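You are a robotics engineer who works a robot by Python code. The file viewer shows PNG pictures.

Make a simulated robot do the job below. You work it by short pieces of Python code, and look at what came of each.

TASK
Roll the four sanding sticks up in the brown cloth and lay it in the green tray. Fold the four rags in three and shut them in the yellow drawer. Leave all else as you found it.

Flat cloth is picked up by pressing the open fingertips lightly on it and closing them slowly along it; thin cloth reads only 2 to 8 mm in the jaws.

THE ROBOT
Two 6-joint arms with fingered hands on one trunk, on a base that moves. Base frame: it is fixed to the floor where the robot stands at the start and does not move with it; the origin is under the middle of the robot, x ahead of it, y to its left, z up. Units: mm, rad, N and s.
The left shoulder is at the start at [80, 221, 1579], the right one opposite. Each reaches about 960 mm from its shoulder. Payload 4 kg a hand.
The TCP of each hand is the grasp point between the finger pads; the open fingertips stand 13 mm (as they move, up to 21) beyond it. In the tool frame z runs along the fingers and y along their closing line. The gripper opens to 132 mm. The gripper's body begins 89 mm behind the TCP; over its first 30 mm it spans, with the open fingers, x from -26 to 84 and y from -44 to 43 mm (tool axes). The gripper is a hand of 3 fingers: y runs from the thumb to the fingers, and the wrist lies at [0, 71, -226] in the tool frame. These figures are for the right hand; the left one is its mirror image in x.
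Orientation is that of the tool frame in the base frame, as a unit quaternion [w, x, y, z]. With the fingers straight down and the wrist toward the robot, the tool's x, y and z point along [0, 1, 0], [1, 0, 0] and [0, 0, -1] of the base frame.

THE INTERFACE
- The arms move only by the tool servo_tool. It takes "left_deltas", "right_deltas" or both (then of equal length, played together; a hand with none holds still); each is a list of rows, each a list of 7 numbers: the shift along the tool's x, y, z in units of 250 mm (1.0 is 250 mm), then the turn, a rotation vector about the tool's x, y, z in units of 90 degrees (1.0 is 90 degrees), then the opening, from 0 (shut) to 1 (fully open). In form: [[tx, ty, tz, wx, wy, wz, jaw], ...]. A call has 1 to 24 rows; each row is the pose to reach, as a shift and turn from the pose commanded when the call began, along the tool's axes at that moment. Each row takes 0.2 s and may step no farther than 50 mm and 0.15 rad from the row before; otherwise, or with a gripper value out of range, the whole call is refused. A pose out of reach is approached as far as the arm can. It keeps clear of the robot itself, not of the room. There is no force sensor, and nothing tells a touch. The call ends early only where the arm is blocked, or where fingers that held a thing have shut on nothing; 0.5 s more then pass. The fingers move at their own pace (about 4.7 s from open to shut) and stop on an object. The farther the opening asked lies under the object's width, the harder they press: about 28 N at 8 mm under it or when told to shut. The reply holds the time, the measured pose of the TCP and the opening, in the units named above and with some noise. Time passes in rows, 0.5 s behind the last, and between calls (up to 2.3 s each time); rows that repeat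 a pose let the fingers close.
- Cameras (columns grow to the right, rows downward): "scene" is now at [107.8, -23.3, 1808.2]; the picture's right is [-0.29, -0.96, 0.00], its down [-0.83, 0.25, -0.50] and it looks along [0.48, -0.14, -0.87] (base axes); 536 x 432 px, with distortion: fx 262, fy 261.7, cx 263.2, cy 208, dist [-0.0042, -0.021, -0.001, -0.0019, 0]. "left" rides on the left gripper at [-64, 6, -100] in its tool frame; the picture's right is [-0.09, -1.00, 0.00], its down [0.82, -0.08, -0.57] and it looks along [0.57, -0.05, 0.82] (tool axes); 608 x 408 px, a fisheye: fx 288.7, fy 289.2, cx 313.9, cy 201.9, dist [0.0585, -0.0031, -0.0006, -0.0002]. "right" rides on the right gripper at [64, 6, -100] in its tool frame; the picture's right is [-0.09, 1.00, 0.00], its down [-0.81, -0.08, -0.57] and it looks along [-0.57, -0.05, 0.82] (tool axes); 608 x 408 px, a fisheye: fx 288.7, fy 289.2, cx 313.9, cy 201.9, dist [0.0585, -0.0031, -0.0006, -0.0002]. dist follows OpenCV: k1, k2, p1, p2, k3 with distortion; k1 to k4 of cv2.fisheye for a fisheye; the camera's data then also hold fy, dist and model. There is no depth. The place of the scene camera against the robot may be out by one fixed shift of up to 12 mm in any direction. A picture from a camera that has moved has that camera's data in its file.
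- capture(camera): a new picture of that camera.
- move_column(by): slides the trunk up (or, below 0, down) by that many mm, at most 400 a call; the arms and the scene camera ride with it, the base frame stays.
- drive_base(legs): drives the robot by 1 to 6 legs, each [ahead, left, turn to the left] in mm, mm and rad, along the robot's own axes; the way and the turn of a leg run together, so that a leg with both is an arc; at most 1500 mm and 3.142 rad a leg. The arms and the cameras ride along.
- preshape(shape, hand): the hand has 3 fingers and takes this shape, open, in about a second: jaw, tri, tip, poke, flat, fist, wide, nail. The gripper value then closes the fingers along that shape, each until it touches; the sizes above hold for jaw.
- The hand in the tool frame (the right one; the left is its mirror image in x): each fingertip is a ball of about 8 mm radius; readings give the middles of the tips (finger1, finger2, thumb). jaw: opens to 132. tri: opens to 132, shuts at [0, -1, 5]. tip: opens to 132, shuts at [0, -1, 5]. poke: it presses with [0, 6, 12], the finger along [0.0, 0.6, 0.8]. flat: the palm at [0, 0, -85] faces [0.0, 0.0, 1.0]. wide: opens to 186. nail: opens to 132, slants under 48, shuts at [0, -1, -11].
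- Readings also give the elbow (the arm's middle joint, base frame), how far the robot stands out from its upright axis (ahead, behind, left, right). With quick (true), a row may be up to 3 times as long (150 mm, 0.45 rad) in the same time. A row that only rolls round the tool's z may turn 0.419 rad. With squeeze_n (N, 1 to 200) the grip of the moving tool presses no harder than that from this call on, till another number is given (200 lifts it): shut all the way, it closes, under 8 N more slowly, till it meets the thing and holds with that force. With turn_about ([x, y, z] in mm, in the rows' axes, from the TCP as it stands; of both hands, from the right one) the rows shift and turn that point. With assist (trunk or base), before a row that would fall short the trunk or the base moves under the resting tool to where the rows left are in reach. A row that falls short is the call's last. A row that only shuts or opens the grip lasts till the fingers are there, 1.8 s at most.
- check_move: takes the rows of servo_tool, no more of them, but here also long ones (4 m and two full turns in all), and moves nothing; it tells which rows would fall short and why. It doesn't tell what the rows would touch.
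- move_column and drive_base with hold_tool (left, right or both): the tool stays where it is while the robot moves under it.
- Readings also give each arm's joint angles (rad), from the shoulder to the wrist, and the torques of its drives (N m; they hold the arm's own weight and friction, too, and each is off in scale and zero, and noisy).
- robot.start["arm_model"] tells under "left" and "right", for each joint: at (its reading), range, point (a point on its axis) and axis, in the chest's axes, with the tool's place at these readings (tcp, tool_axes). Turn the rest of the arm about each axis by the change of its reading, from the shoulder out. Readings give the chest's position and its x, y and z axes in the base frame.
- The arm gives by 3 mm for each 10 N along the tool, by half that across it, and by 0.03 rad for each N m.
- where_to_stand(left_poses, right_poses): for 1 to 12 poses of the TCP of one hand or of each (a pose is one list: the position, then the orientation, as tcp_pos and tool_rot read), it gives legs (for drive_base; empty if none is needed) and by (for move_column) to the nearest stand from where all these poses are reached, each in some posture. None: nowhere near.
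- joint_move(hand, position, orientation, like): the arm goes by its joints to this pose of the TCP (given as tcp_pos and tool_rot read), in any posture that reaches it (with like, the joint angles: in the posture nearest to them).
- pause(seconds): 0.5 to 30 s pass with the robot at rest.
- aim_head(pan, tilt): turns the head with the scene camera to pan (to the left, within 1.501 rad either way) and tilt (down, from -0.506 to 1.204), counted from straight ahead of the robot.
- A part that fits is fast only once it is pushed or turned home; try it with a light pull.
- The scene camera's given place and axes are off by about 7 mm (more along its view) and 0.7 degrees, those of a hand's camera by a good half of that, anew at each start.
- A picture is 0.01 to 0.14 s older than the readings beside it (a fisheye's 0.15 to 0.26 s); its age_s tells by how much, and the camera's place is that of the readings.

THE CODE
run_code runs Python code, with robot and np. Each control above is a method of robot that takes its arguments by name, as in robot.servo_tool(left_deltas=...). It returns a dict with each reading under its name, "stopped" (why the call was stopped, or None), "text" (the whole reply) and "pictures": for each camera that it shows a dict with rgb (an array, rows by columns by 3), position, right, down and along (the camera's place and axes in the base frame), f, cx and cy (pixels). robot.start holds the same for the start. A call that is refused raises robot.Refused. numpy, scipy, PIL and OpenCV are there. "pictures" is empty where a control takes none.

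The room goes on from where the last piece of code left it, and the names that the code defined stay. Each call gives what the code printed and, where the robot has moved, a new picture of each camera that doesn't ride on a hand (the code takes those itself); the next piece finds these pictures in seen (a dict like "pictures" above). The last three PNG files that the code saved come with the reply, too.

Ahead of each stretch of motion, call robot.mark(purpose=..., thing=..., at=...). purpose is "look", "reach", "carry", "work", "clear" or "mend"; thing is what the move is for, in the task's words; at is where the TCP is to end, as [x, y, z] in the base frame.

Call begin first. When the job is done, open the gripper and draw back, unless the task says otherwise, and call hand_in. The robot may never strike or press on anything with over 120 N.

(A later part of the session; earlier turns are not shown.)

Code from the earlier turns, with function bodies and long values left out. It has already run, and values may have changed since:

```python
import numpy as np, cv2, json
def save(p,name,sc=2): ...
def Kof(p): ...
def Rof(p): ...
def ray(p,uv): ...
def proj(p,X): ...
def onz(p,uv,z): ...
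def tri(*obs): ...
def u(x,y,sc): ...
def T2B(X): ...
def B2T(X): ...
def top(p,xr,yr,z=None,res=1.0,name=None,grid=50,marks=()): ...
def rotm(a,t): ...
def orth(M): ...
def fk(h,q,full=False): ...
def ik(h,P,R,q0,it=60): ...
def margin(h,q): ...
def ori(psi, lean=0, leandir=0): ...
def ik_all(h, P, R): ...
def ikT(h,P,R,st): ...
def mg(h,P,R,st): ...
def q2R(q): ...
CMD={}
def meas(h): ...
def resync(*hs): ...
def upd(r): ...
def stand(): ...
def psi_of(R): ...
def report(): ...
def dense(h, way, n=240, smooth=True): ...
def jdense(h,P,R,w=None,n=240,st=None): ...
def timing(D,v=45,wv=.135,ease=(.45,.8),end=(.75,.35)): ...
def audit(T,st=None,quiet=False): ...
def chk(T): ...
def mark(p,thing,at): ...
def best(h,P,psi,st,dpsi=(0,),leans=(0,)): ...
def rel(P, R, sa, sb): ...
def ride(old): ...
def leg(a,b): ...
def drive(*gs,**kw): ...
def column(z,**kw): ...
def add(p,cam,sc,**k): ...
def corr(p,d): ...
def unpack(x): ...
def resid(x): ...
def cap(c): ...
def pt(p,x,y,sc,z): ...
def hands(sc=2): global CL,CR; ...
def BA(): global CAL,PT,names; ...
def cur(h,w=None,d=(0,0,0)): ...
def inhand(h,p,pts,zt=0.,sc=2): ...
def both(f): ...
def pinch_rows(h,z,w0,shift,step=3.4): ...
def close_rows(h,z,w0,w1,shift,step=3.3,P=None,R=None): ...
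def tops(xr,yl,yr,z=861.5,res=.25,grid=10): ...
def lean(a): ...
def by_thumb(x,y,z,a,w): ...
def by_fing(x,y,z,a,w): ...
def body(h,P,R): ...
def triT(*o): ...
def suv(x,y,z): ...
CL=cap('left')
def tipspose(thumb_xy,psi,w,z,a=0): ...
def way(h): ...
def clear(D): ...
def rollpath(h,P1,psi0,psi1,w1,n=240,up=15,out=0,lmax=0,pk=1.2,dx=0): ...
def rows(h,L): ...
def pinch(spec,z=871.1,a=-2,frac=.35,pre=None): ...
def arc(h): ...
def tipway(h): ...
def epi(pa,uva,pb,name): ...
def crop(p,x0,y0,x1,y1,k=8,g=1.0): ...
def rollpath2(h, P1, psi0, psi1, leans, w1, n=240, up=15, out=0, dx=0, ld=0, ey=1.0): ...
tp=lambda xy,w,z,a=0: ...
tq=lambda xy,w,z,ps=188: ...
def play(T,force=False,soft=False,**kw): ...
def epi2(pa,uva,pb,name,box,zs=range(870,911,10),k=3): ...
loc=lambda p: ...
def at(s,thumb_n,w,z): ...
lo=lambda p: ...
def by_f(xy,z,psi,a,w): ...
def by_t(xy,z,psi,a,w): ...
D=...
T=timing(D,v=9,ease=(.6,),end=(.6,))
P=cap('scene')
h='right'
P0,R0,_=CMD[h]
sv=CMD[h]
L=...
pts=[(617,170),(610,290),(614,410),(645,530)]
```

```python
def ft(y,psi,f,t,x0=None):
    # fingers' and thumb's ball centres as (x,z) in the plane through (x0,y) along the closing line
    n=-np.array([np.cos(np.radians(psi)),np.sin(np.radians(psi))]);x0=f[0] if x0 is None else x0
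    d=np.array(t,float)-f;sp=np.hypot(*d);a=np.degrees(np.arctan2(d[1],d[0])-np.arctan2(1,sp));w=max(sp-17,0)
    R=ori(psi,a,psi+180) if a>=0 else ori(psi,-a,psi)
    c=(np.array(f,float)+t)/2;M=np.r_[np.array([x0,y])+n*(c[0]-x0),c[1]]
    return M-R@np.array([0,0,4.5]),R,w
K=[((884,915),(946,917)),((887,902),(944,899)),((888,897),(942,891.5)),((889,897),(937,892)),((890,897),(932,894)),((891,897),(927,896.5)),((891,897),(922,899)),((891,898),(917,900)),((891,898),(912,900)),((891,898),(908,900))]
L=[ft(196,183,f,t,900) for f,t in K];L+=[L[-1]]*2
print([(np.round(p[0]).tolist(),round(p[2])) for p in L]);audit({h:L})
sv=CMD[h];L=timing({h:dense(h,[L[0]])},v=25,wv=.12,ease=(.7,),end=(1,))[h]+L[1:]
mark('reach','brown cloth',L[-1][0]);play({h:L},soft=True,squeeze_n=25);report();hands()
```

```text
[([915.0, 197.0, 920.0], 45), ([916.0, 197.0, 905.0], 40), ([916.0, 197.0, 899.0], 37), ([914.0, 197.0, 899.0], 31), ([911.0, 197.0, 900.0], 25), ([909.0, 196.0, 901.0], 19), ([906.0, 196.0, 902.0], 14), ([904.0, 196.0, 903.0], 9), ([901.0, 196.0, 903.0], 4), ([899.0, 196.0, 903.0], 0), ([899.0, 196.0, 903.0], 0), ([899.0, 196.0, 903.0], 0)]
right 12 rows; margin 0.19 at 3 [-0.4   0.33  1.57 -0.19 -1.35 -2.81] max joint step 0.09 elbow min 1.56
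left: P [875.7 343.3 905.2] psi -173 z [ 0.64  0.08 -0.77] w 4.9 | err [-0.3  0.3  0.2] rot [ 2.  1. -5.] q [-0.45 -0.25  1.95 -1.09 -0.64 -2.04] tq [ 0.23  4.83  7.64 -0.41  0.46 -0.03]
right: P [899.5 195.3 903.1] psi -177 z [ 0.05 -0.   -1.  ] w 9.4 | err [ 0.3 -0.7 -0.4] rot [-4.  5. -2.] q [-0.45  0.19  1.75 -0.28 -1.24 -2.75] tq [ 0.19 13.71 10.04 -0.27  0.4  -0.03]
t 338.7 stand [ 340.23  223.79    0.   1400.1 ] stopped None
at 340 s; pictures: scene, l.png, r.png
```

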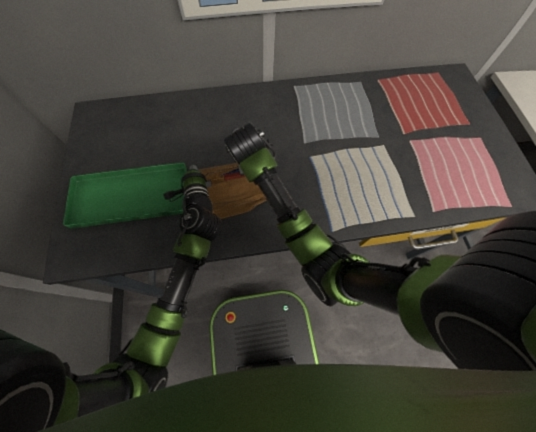

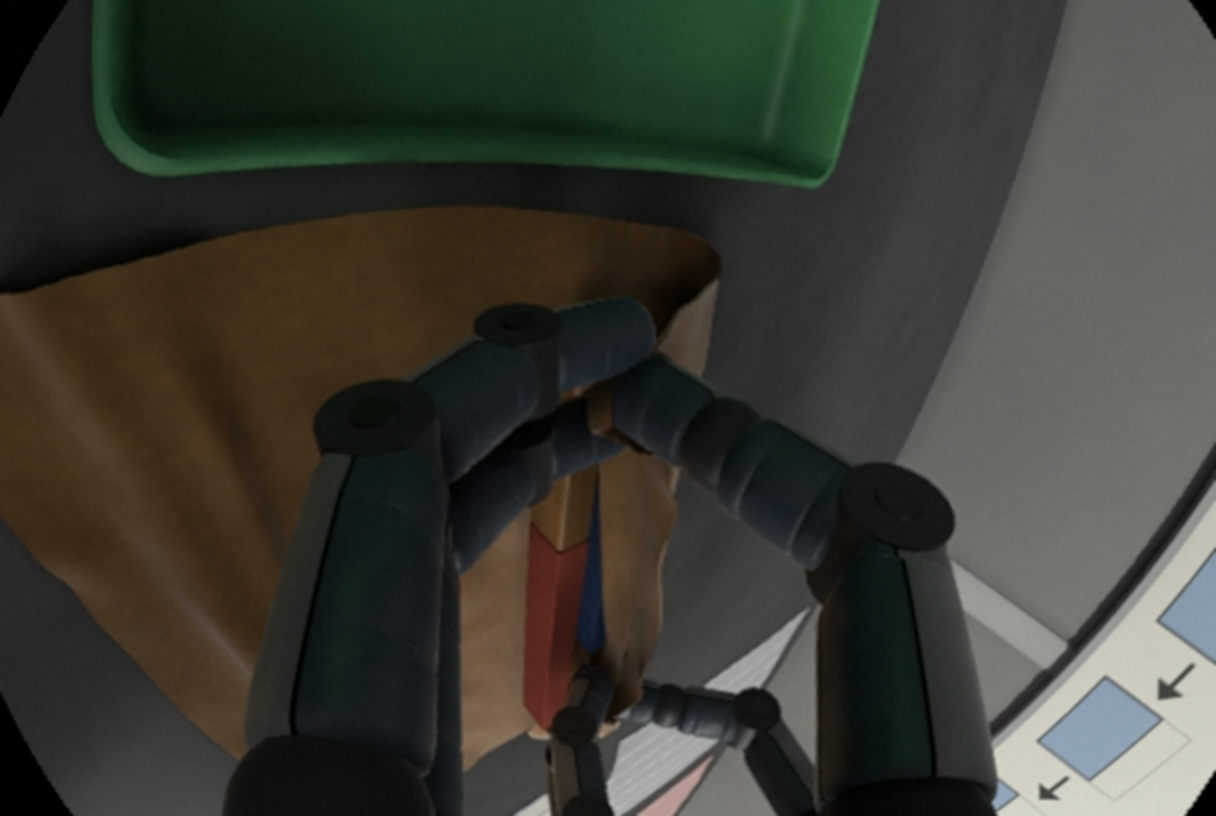

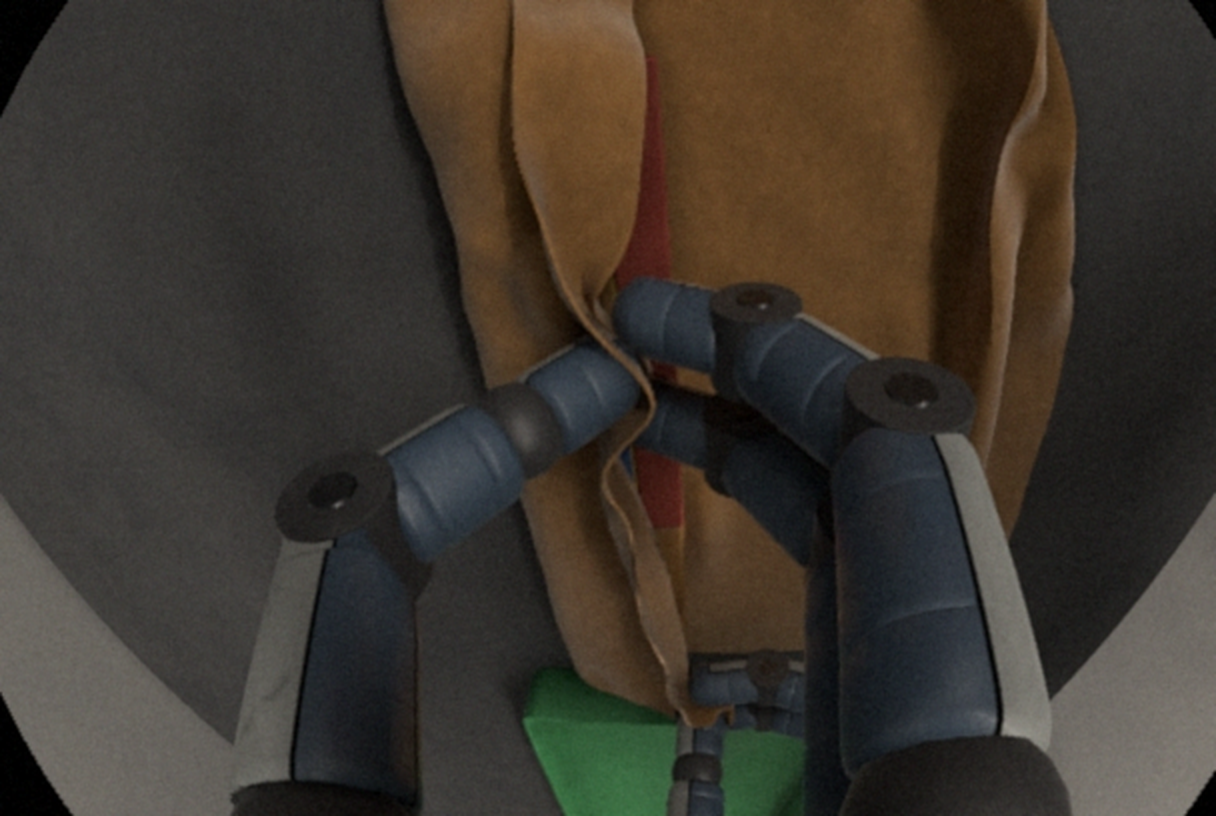

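```python
def tl(y,t,a,w,psi=183,x0=900):
    sp=w+17;ar=np.radians(a)+np.arctan2(1,sp);P,R,_=ft(y,psi,(t[0]-sp*np.cos(ar),t[1]-sp*np.sin(ar)),t,x0);return P,R,w
W=[tl(196,(905,900.5),20,0),tl(196,(899,900),42,0)]
L=timing({h:dense(h,W)},v=10,wv=.14,ease=(.7,),end=(.8,))[h]
L+=[tl(196,(897,899),42,13),tl(194,(895,898),42,17)]+[tl(y,(x,z),42,17) for y,x,z in((186,895,898),(174,896,898),(160,897,898),(146,897,897.5),(132,897,897),(119,896,895),(108,893,892))]
audit({h:L});print(np.round(body(h,*L[-3][:2])))
mark('work','brown cloth',L[-1][0]);play({h:L},soft=True);report();hands()
```

```text
right 15 rows; margin 0.28 at 0 [-0.46  0.13  1.79 -0.33 -1.14 -2.72] max joint step 0.24 elbow min 1.79
[[ 863.  130.  865.]
 [ 907.  132.  905.]
 [ 811.  127.  885.]
 [ 892.  132.  959.]
 [ 814.   57.  959.]
 [ 808.  127.  970.]
 [ 678.  120. 1009.]]
left: P [875.6 343.1 905.3] psi -173 z [ 0.64  0.08 -0.77] w 4.9 | err [-0.4  0.1  0.3] rot [ 2.  1. -5.] q [-0.45 -0.25  1.95 -1.09 -0.64 -2.04] tq [ 0.24  4.98  7.87 -0.46  0.49  0.01]
right: P [877.6 106.3 883.8] psi -177 z [ 0.67  0.04 -0.74] w 16.9 | err [-0.1 -0.6  0.2] rot [ 0. -2.  2.] q [-0.35 -0.29  1.9  -1.03 -0.34 -2.09] tq [ 1.22  4.29 10.28 -0.52  0.35 -0.01]
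t 343.6 stand [ 339.01  223.32    0.   1400.1 ] stopped None
at 344 s; pictures: scene, l.png, r.png
```

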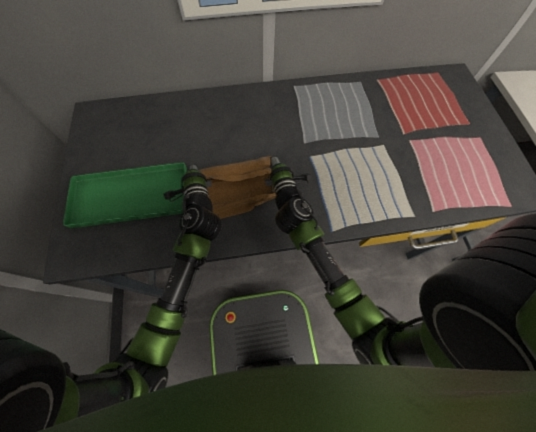

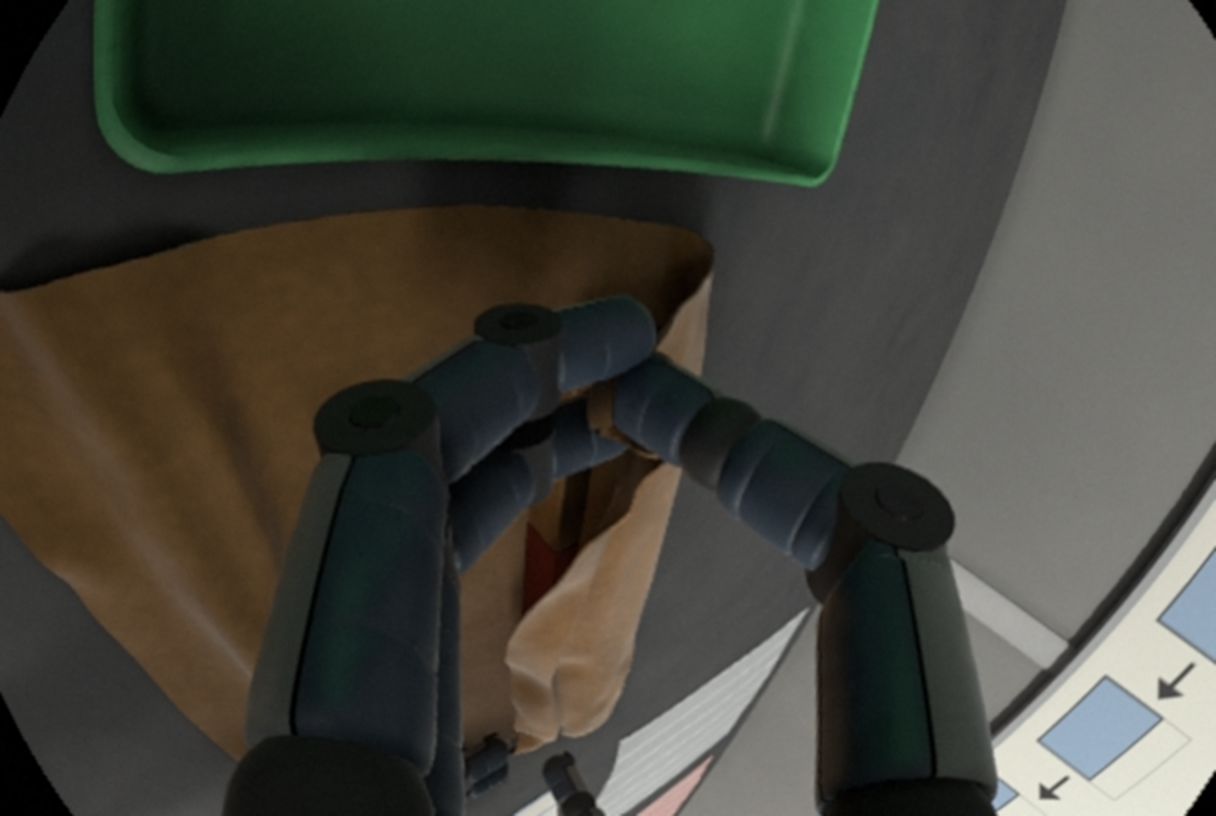

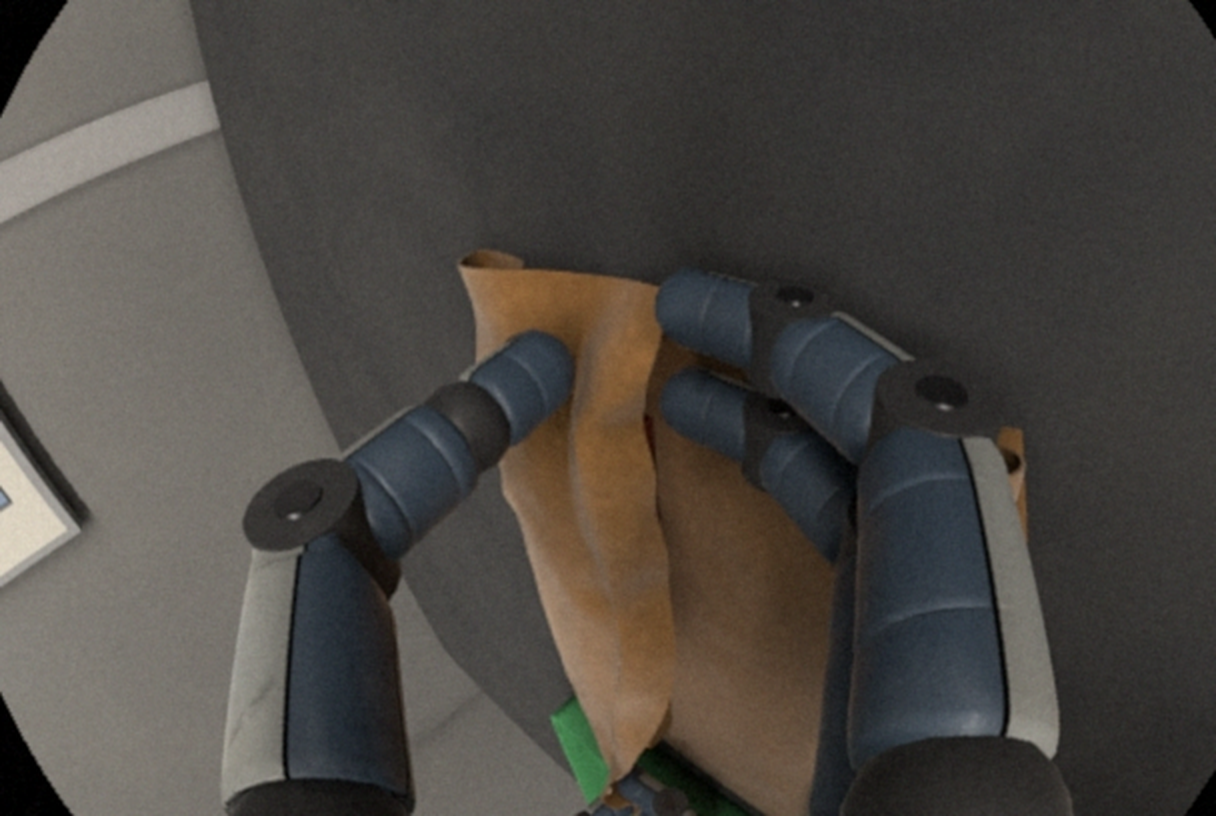

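```python
P0,R0,_=CMD['left'];g=np.array([866,343,885.])
Ll=[(P0*.7+g*.3,R0,0),(P0*.3+g*.7,R0,0),(g,R0,0),(g+[-2,0,0],R0,14),(g+[-7,0,-1],R0,19),(g+[-18,0,0],R0,21),(g+[-34,-1,8],R0,22),(g+[-42,-3,24],ori(187,34,7),22)]
P0,R0,_=CMD['right']
Lr=[(P0+[-1,0,0],R0,17),(P0+[-6,0,0],R0,19),(P0+[-16,0,1],R0,21),(P0+[-28,2,6],R0,22),(P0+[-34,10,18],ori(183,38,3),22),(P0+[-30,30,28],ori(183,33,3),22),(P0+[-15,55,32],ori(183,28,3),22),(P0+[-5,65,32],ori(183,24,3),22)]
T={'left':Ll,'right':Lr};audit(T);mark('clear','brown cloth',Ll[-1][0]);play(T,soft=True);report();hands()
P=cap('scene');top(P,(640,1000),(50,450),z=866,res=0.5,name='t.png',grid=50)
```

```text
left 8 rows; margin 0.49 at 7 [-0.52 -0.33  2.08 -0.95 -0.78 -2.16] max joint step 0.26 elbow min 1.90
right 8 rows; margin 0.41 at 7 [-0.49 -0.09  1.97 -0.52 -0.88 -2.59] max joint step 0.24 elbow min 1.89
left: P [823.2 340.4 909.3] psi -173 z [ 0.56  0.07 -0.83] w 22.9 | err [-0.8  0.4  0.3] rot [-2. -1.  2.] q [-0.52 -0.34  2.09 -0.96 -0.79 -2.15] tq [ 0.    3.7   8.08 -0.41  0.54 -0.03]
right: P [872.  171.7 916. ] psi -177 z [ 0.4   0.02 -0.92] w 21.3 | err [-0.8 -0.1  0.4] rot [-5.  4. -0.] q [-0.5  -0.1   1.98 -0.52 -0.89 -2.59] tq [ 0.36  9.26 10.09 -0.3   0.6  -0.02]
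t 346.0 stand [ 339.05  223.52    0.   1400.1 ] stopped None
at 346 s; pictures: scene, l.png, r.png, t.png
```

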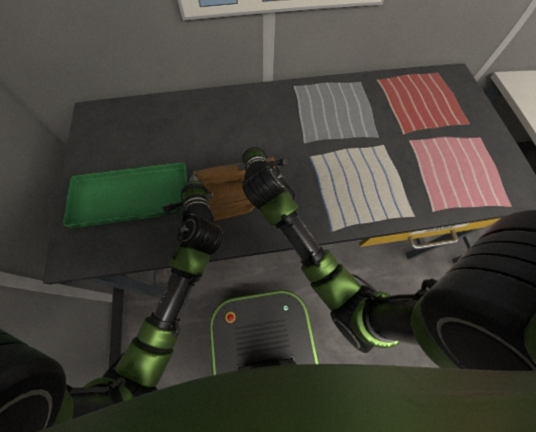

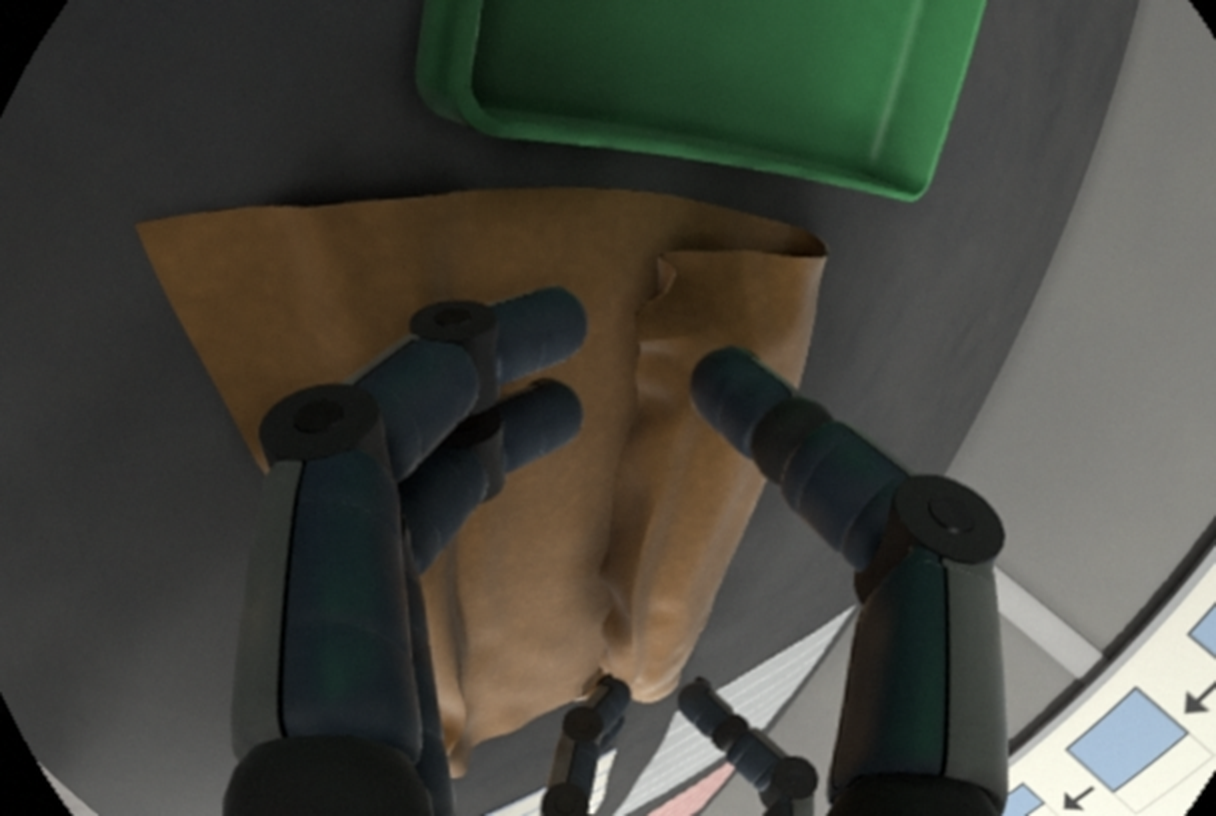

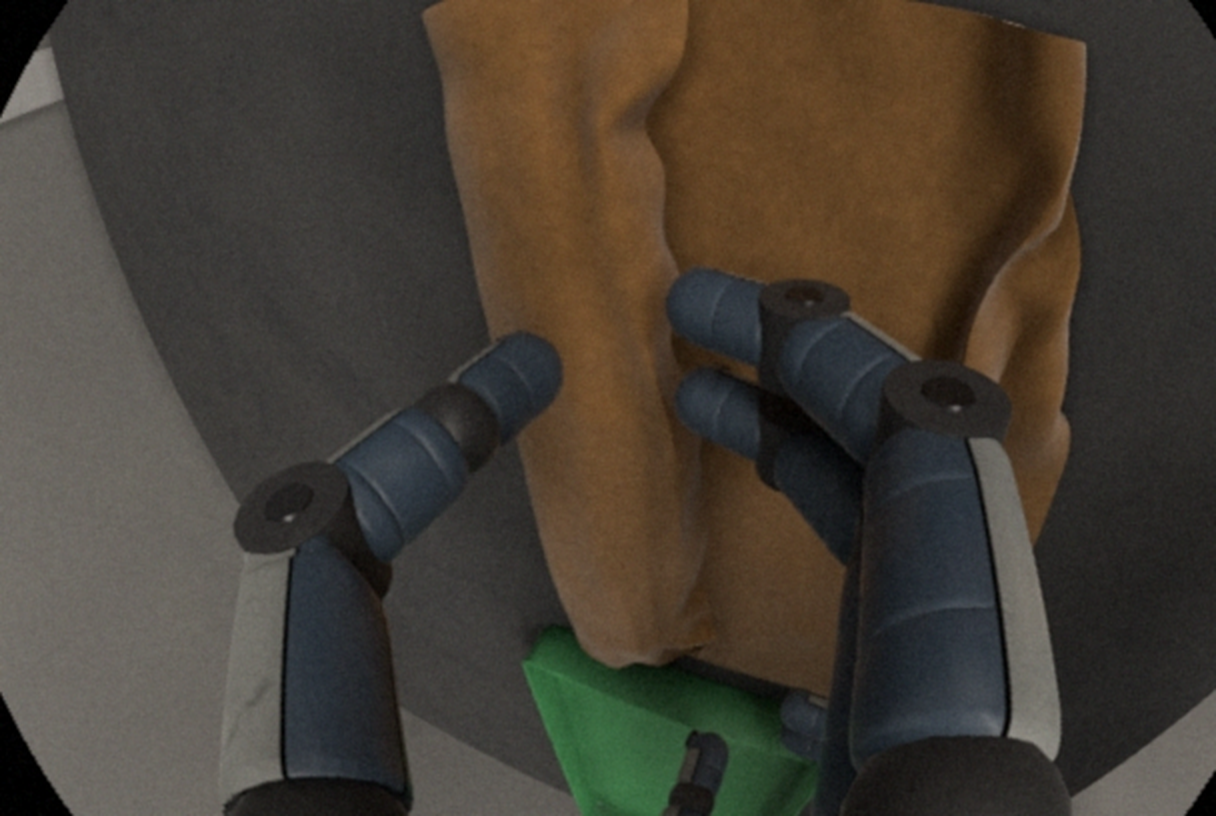

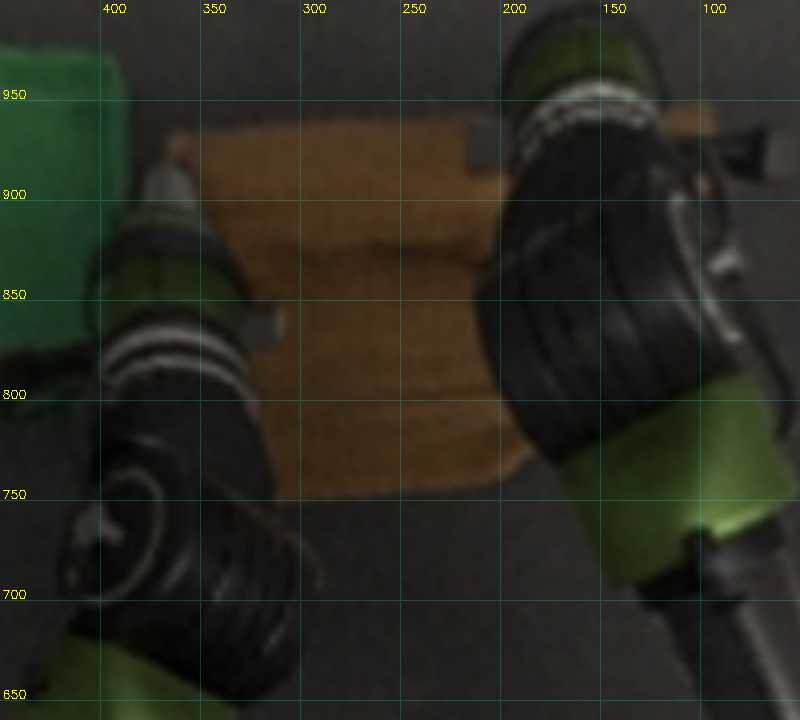

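```python
st=stand();mark('reach','brown cloth',CMD['right'][0]+[-130,0,0])
drive((st[0]-130,st[1],0,st[3]));hands()
tops((640,900),(200,420),(60,280),z=863,res=.35)
```

```text
left: P [693.3 339.7 908.7] psi -173 z [ 0.55  0.07 -0.83] w 22.9 | err [0. 0. 0.] rot [0. 0. 0.] q [-0.52 -0.34  2.09 -0.95 -0.79 -2.15] tq [ 0.58  3.3   7.71 -0.39  0.57 -0.06]
right: P [742.1 170.7 914.9] psi -177 z [ 0.4   0.02 -0.91] w 21.3 | err [0. 0. 0.] rot [0. 0. 0.] q [-0.5  -0.1   1.98 -0.52 -0.88 -2.59] tq [ 0.1   8.57  9.96 -0.4   0.55 -0.01]
t 348.1 stand [ 209.14  223.61   -0.   1400.1 ] stopped None
at 348 s; pictures: scene, l.png, r.png, t1.png
```

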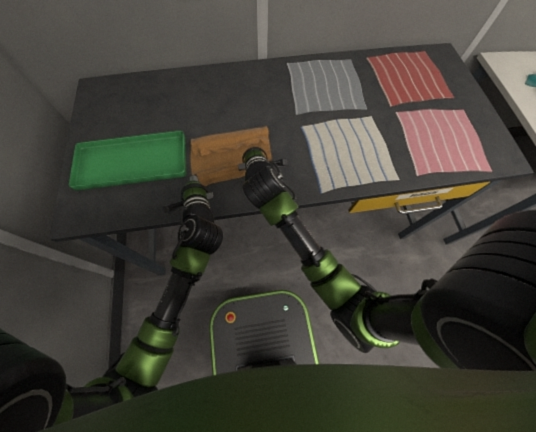

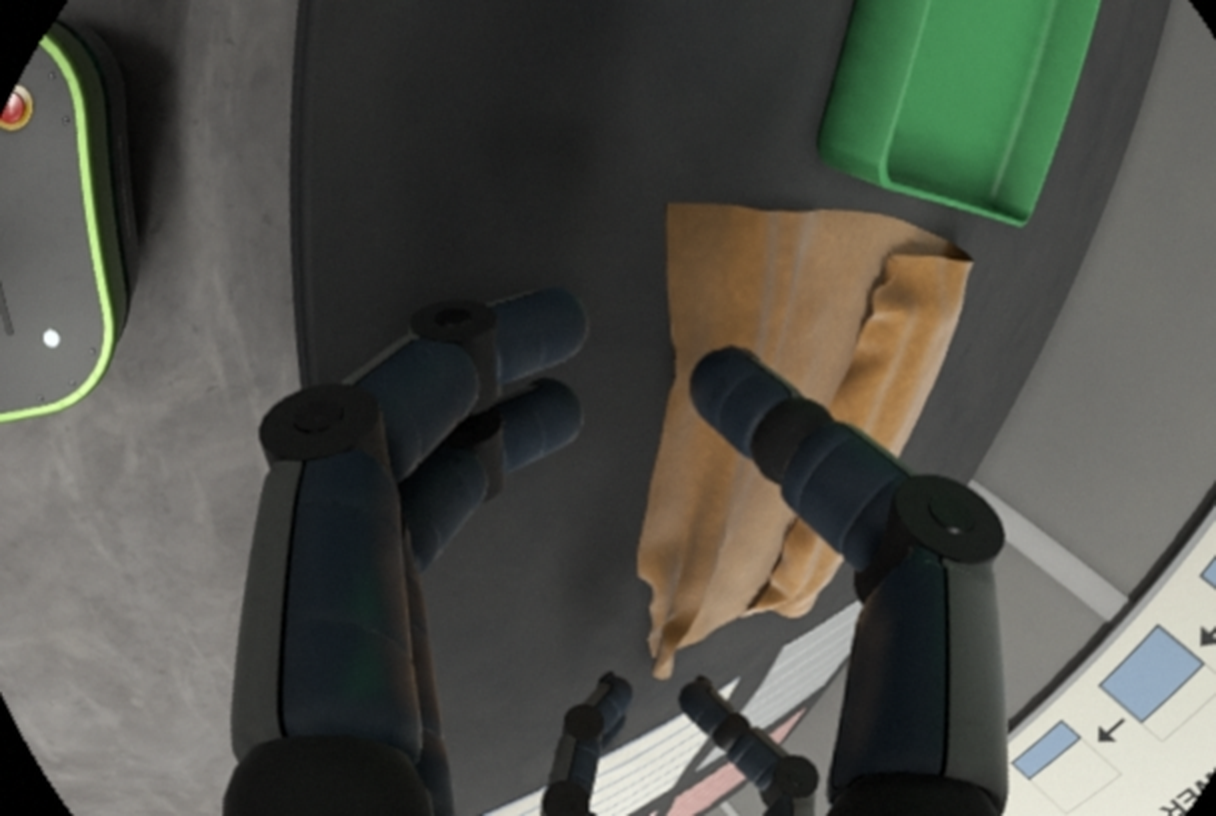

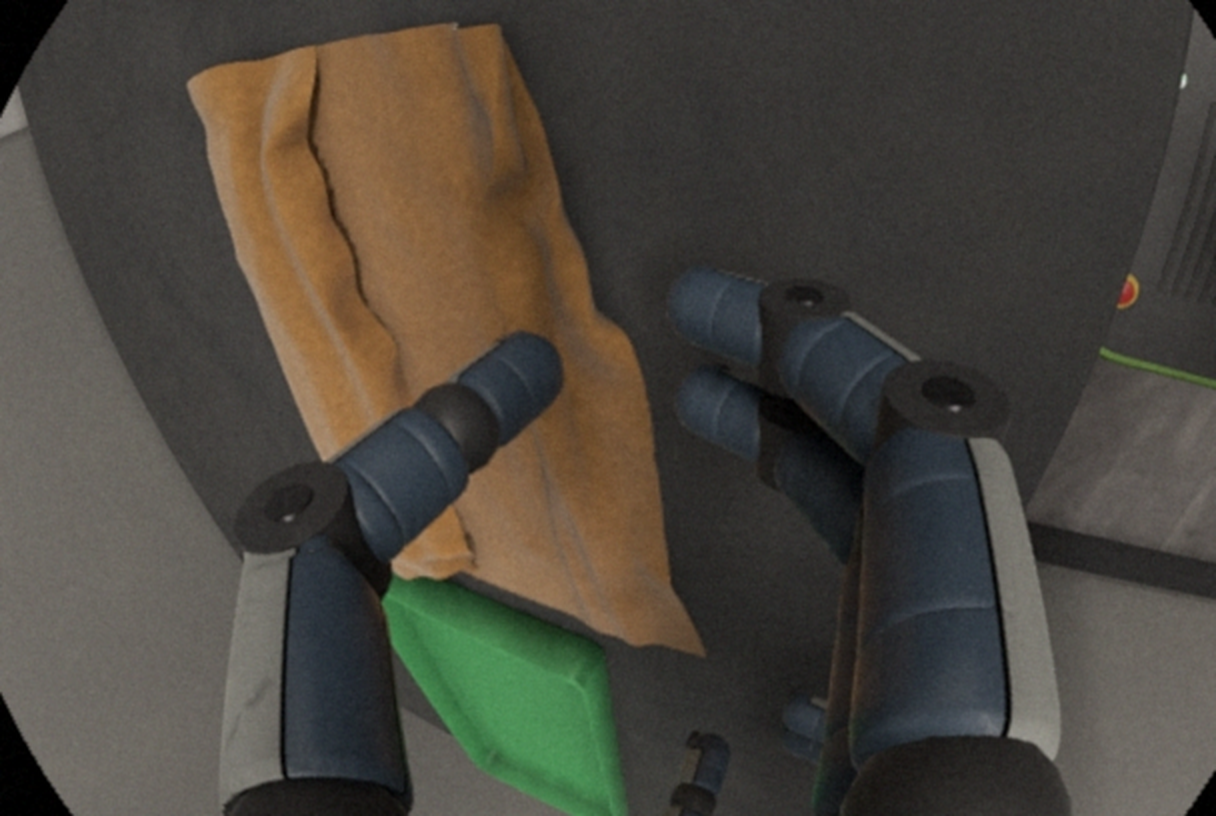

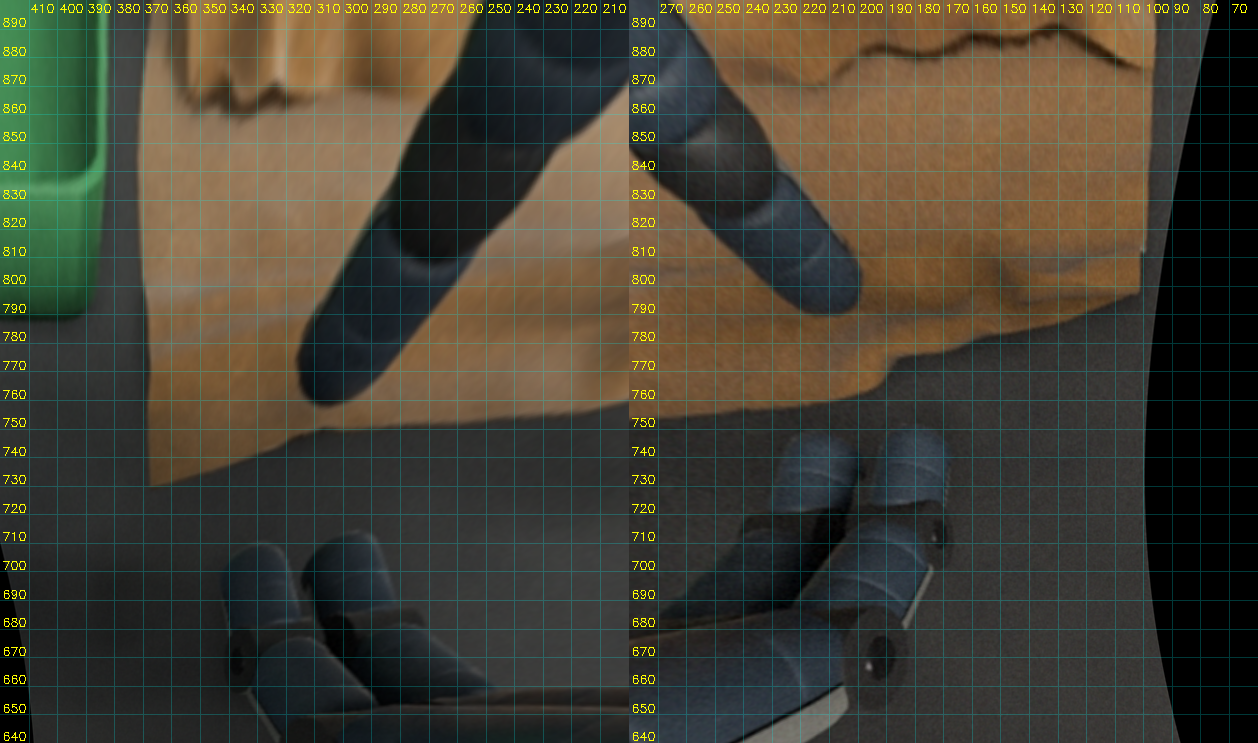

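```python
print('table edge',[np.round(pt(CL,*p,2,860.7)) for p in((297,30),(291,200),(297,360))],[np.round(pt(CR,*p,2,860.7)) for p in((1185,40),(1130,270),(1040,490))])
F={'left':((760,325),(672,325),190,183),'right':((787,165),(664,158),192,181)}
T=timing({h:dense(h,[by_f(f[0],880,f[2],28,22)]) for h,f in F.items()},v=20,ease=(.6,),end=(.6,))
for h,(a,b,p0,p1) in F.items():
    a=np.array(a,float);b=np.array(b,float)
    T[h]+=[by_f(a,872,p0,28,22),by_f(a,868.3,p0,28,22)]
    ss=np.array([.03,.1,.19,.29,.39,.5,.62,.74,.86,.95,1.]);ss=ss if h=='right' else np.clip((ss-.2)/.8,0,1)
    T[h]+=[by_f(a+(b-a)*s,868.3,p0+(p1-p0)*s,28,22) for s in ss]
audit(T);mark('work','brown cloth',T['right'][-1][0]);play(T,soft=True);report();hands()
P=cap('scene');top(P,(600,960),(50,450),z=864,res=0.5,name='t.png',grid=50)
```

```text
table edge [array([631., 402., 861.]), array([631., 368., 861.]), array([630., 330., 861.])] [array([633.,  94., 861.]), array([633., 149., 861.]), array([632., 219., 861.])]
left 18 rows; margin 0.52 at 0 [-0.5  -0.29  2.05 -0.92 -0.79 -2.19] max joint step 0.06 elbow min 1.82
right 18 rows; margin 0.11 at 4 [-0.35 -0.02  1.8  -0.23 -0.61 -2.9 ] max joint step 0.08 elbow min 1.77
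left: P [686.2 325.8 882.8] psi -177 z [ 0.47  0.02 -0.88] w 23.1 | err [-0.7  0.   0.9] rot [-0. -4. -3.] q [-0.5  -0.32  2.05 -0.79 -0.76 -2.29] tq [ 0.47  2.96  8.24 -0.27  0.71 -0.07]
right: P [678.3 157.6 882.5] psi -179 z [ 0.47  0.01 -0.88] w 21.6 | err [-0.6 -0.7  0.6] rot [ 2. -1.  5.] q [-0.6  -0.3   2.03 -0.8  -0.78 -2.28] tq [-1.    4.48 10.82 -0.66  0.41 -0.02]
t 352.2 stand [ 207.57  223.41   -0.   1400.1 ] stopped None
at 352 s; pictures: scene, l.png, r.png, t.png
```

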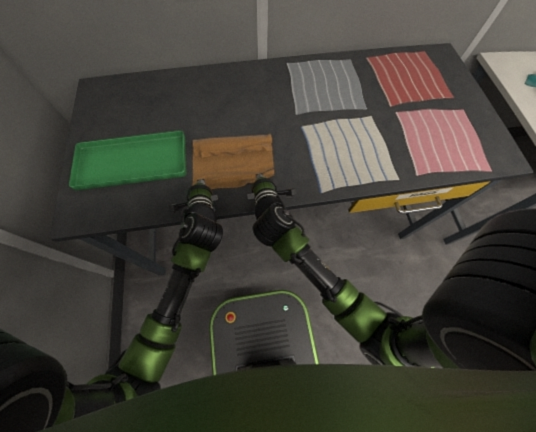

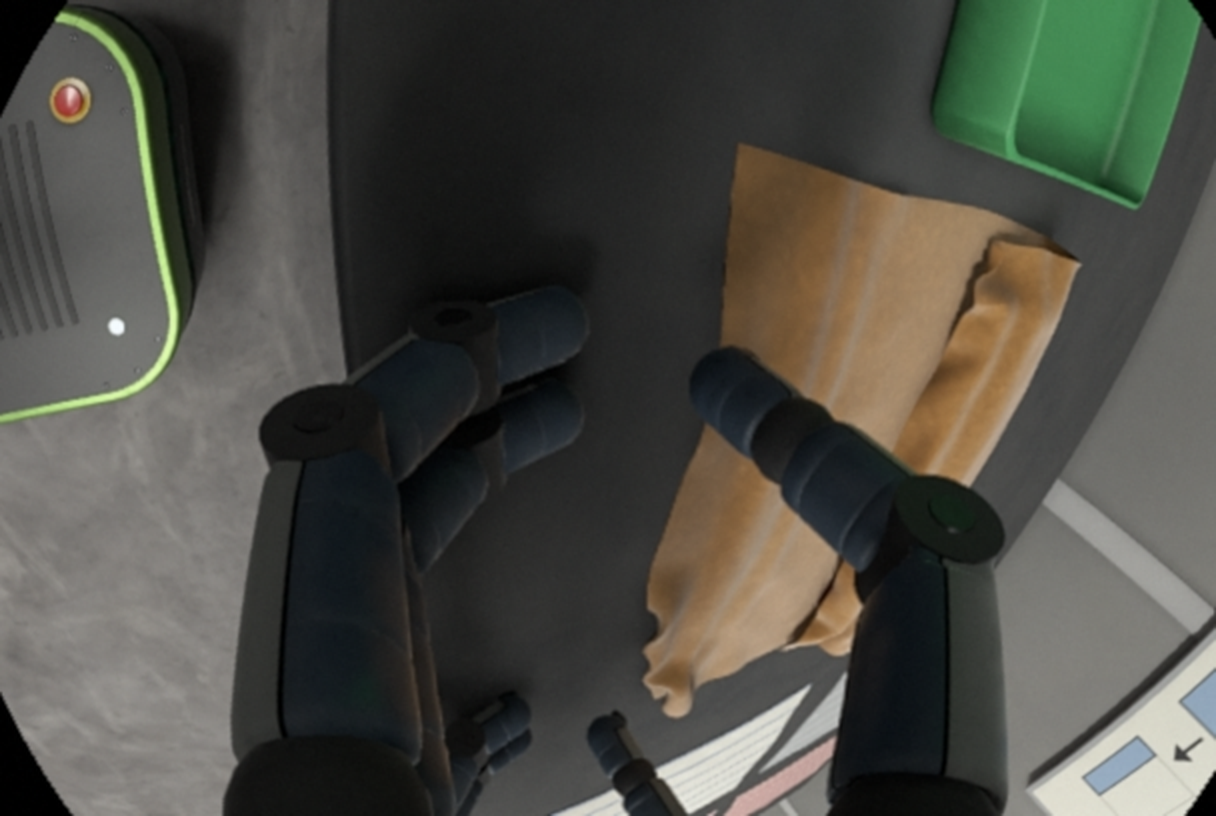

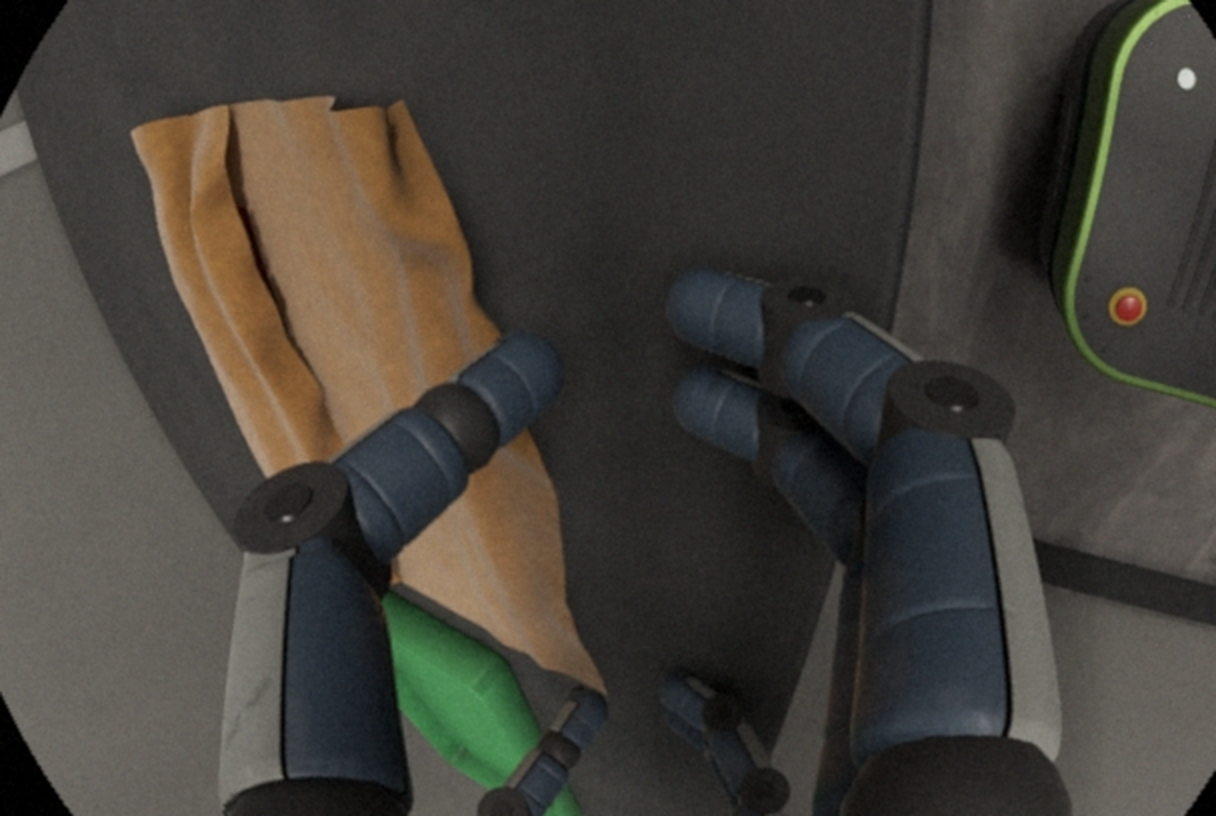

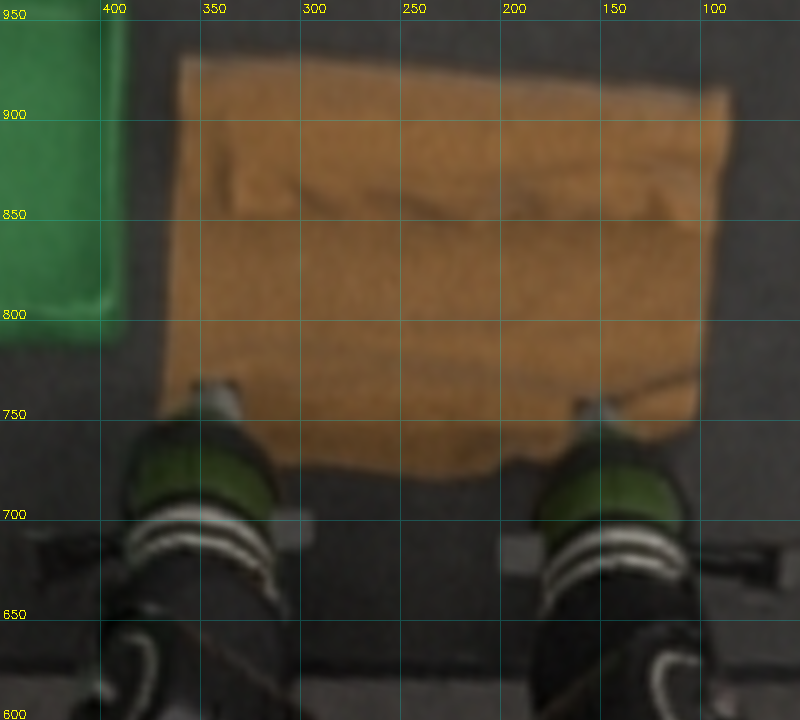

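```python
tops((620,900),(200,420),(60,280),z=862,res=.35)
print([np.round(pt(CL,*p,2,862)) for p in((739,143),(728,230),(722,340),(700,440),(668,530),(648,590))])
print([np.round(pt(CR,*p,2,863)) for p in((403,100),(440,180),(470,260),(475,305),(500,335),(553,490))])
```

```text
[array([717., 374., 862.]), array([719., 352., 862.]), array([726., 320., 862.]), array([727., 285., 862.]), array([723., 246., 862.]), array([721., 214., 862.])]
[array([746., 103., 863.]), array([738., 124., 863.]), array([734., 146., 863.]), array([735., 160., 863.]), array([728., 168., 863.]), array([721., 225., 863.])]
at 352 s; pictures: t1.png
```

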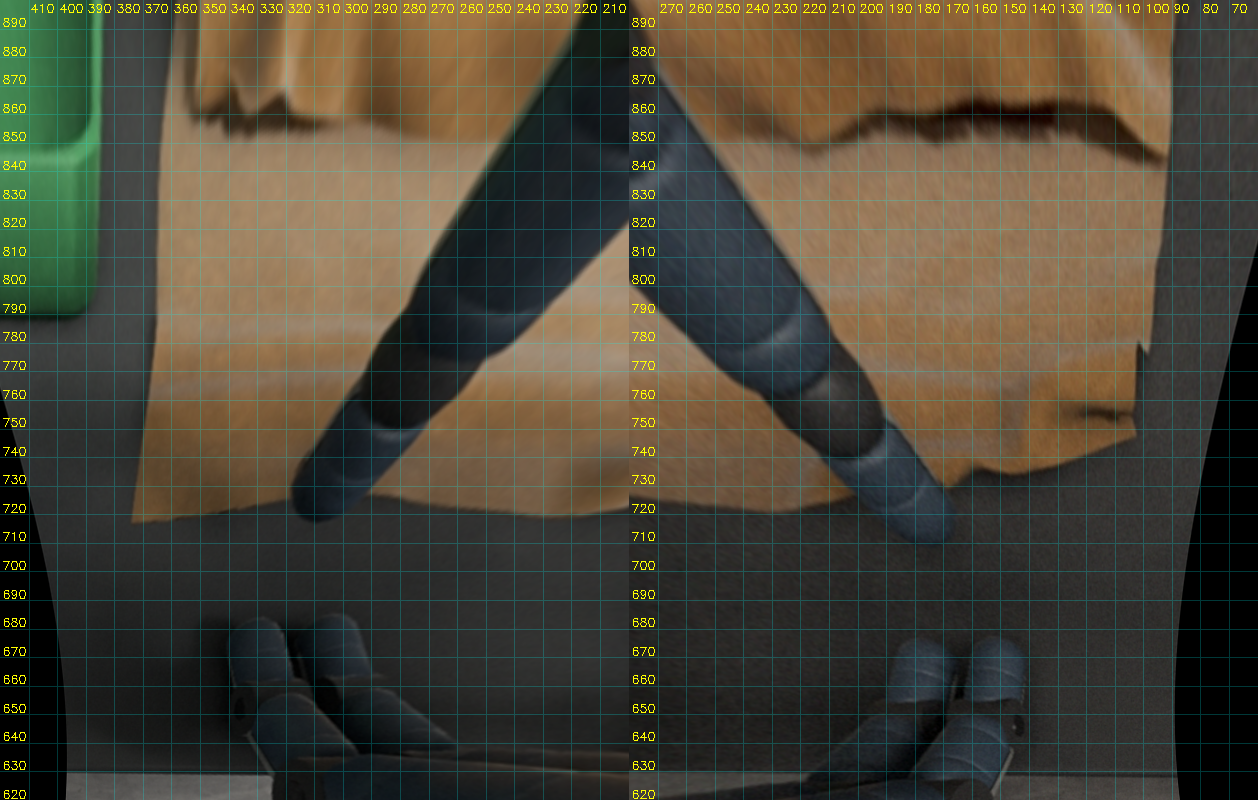

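```python
F={'left':((760,339),(641,333),180),'right':((778,132),(641,126),176)}
T=timing({h:dense(h,[(CMD[h][0]+[14,0,14],ori(f[2],20,0),28),by_t(np.array(f[0])+[-14,0],895,f[2],-4,40),by_t(f[0],880,f[2],-12,44)]) for h,f in F.items()},v=24,wv=.14,ease=(.6,),end=(.6,))
for h,(a,b,p0) in F.items():
    a=np.array(a,float);b=np.array(b,float)
    T[h]+=[by_t(a,871,p0,-12,44),by_t(a,866,p0,-12,44)]
    ss=np.array([.02,.08,.17,.27,.38,.49,.6,.71,.82,.91,.97,1.])
    T[h]+=[by_t(a+(b-a)*s,865.8,p0,-12,44) for s in ss]
print(len(T['left']));audit(T)
```

```text
20
left 20 rows; margin 0.09 at 5 [-0.24  0.18  1.76 -0.12 -1.46 -2.91] max joint step 0.20 elbow min 1.73
right 20 rows; margin 0.20 at 5 [-0.29  0.24  1.67 -0.17 -1.45 -2.8 ] max joint step 0.15 elbow min 1.64
at 352 s; pictures: none, as the robot has not moved
```

```python
mark('work','brown cloth',T['right'][-1][0]);play(T,soft=True);report();hands()
tops((560,820),(200,420),(60,280),z=862,res=.35)
```

```text
left: P [613.6 332.3 880.9] psi 180 z [-0.19 -0.   -0.98] w 43.7 | err [ 1.6 -0.7  4.8] rot [ -4. -16.   1.] q [-0.35 -0.13  2.08 -0.17 -1.48 -2.81] tq [-0.01  0.82  3.02  0.44 -0.81  0.01]
right: P [613.8 127.6 880.6] psi 176 z [-0.19  0.01 -0.98] w 43.7 | err [ 1.7 -0.4  4.5] rot [ -1. -18.   3.] q [-0.4  -0.12  2.07 -0.22 -1.49 -2.71] tq [-0.1   2.12  4.58  0.42 -0.56 -0.13]
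t 356.7 stand [ 207.3   223.57   -0.   1400.2 ] stopped None
at 357 s; pictures: scene, l.png, r.png, t1.png
```

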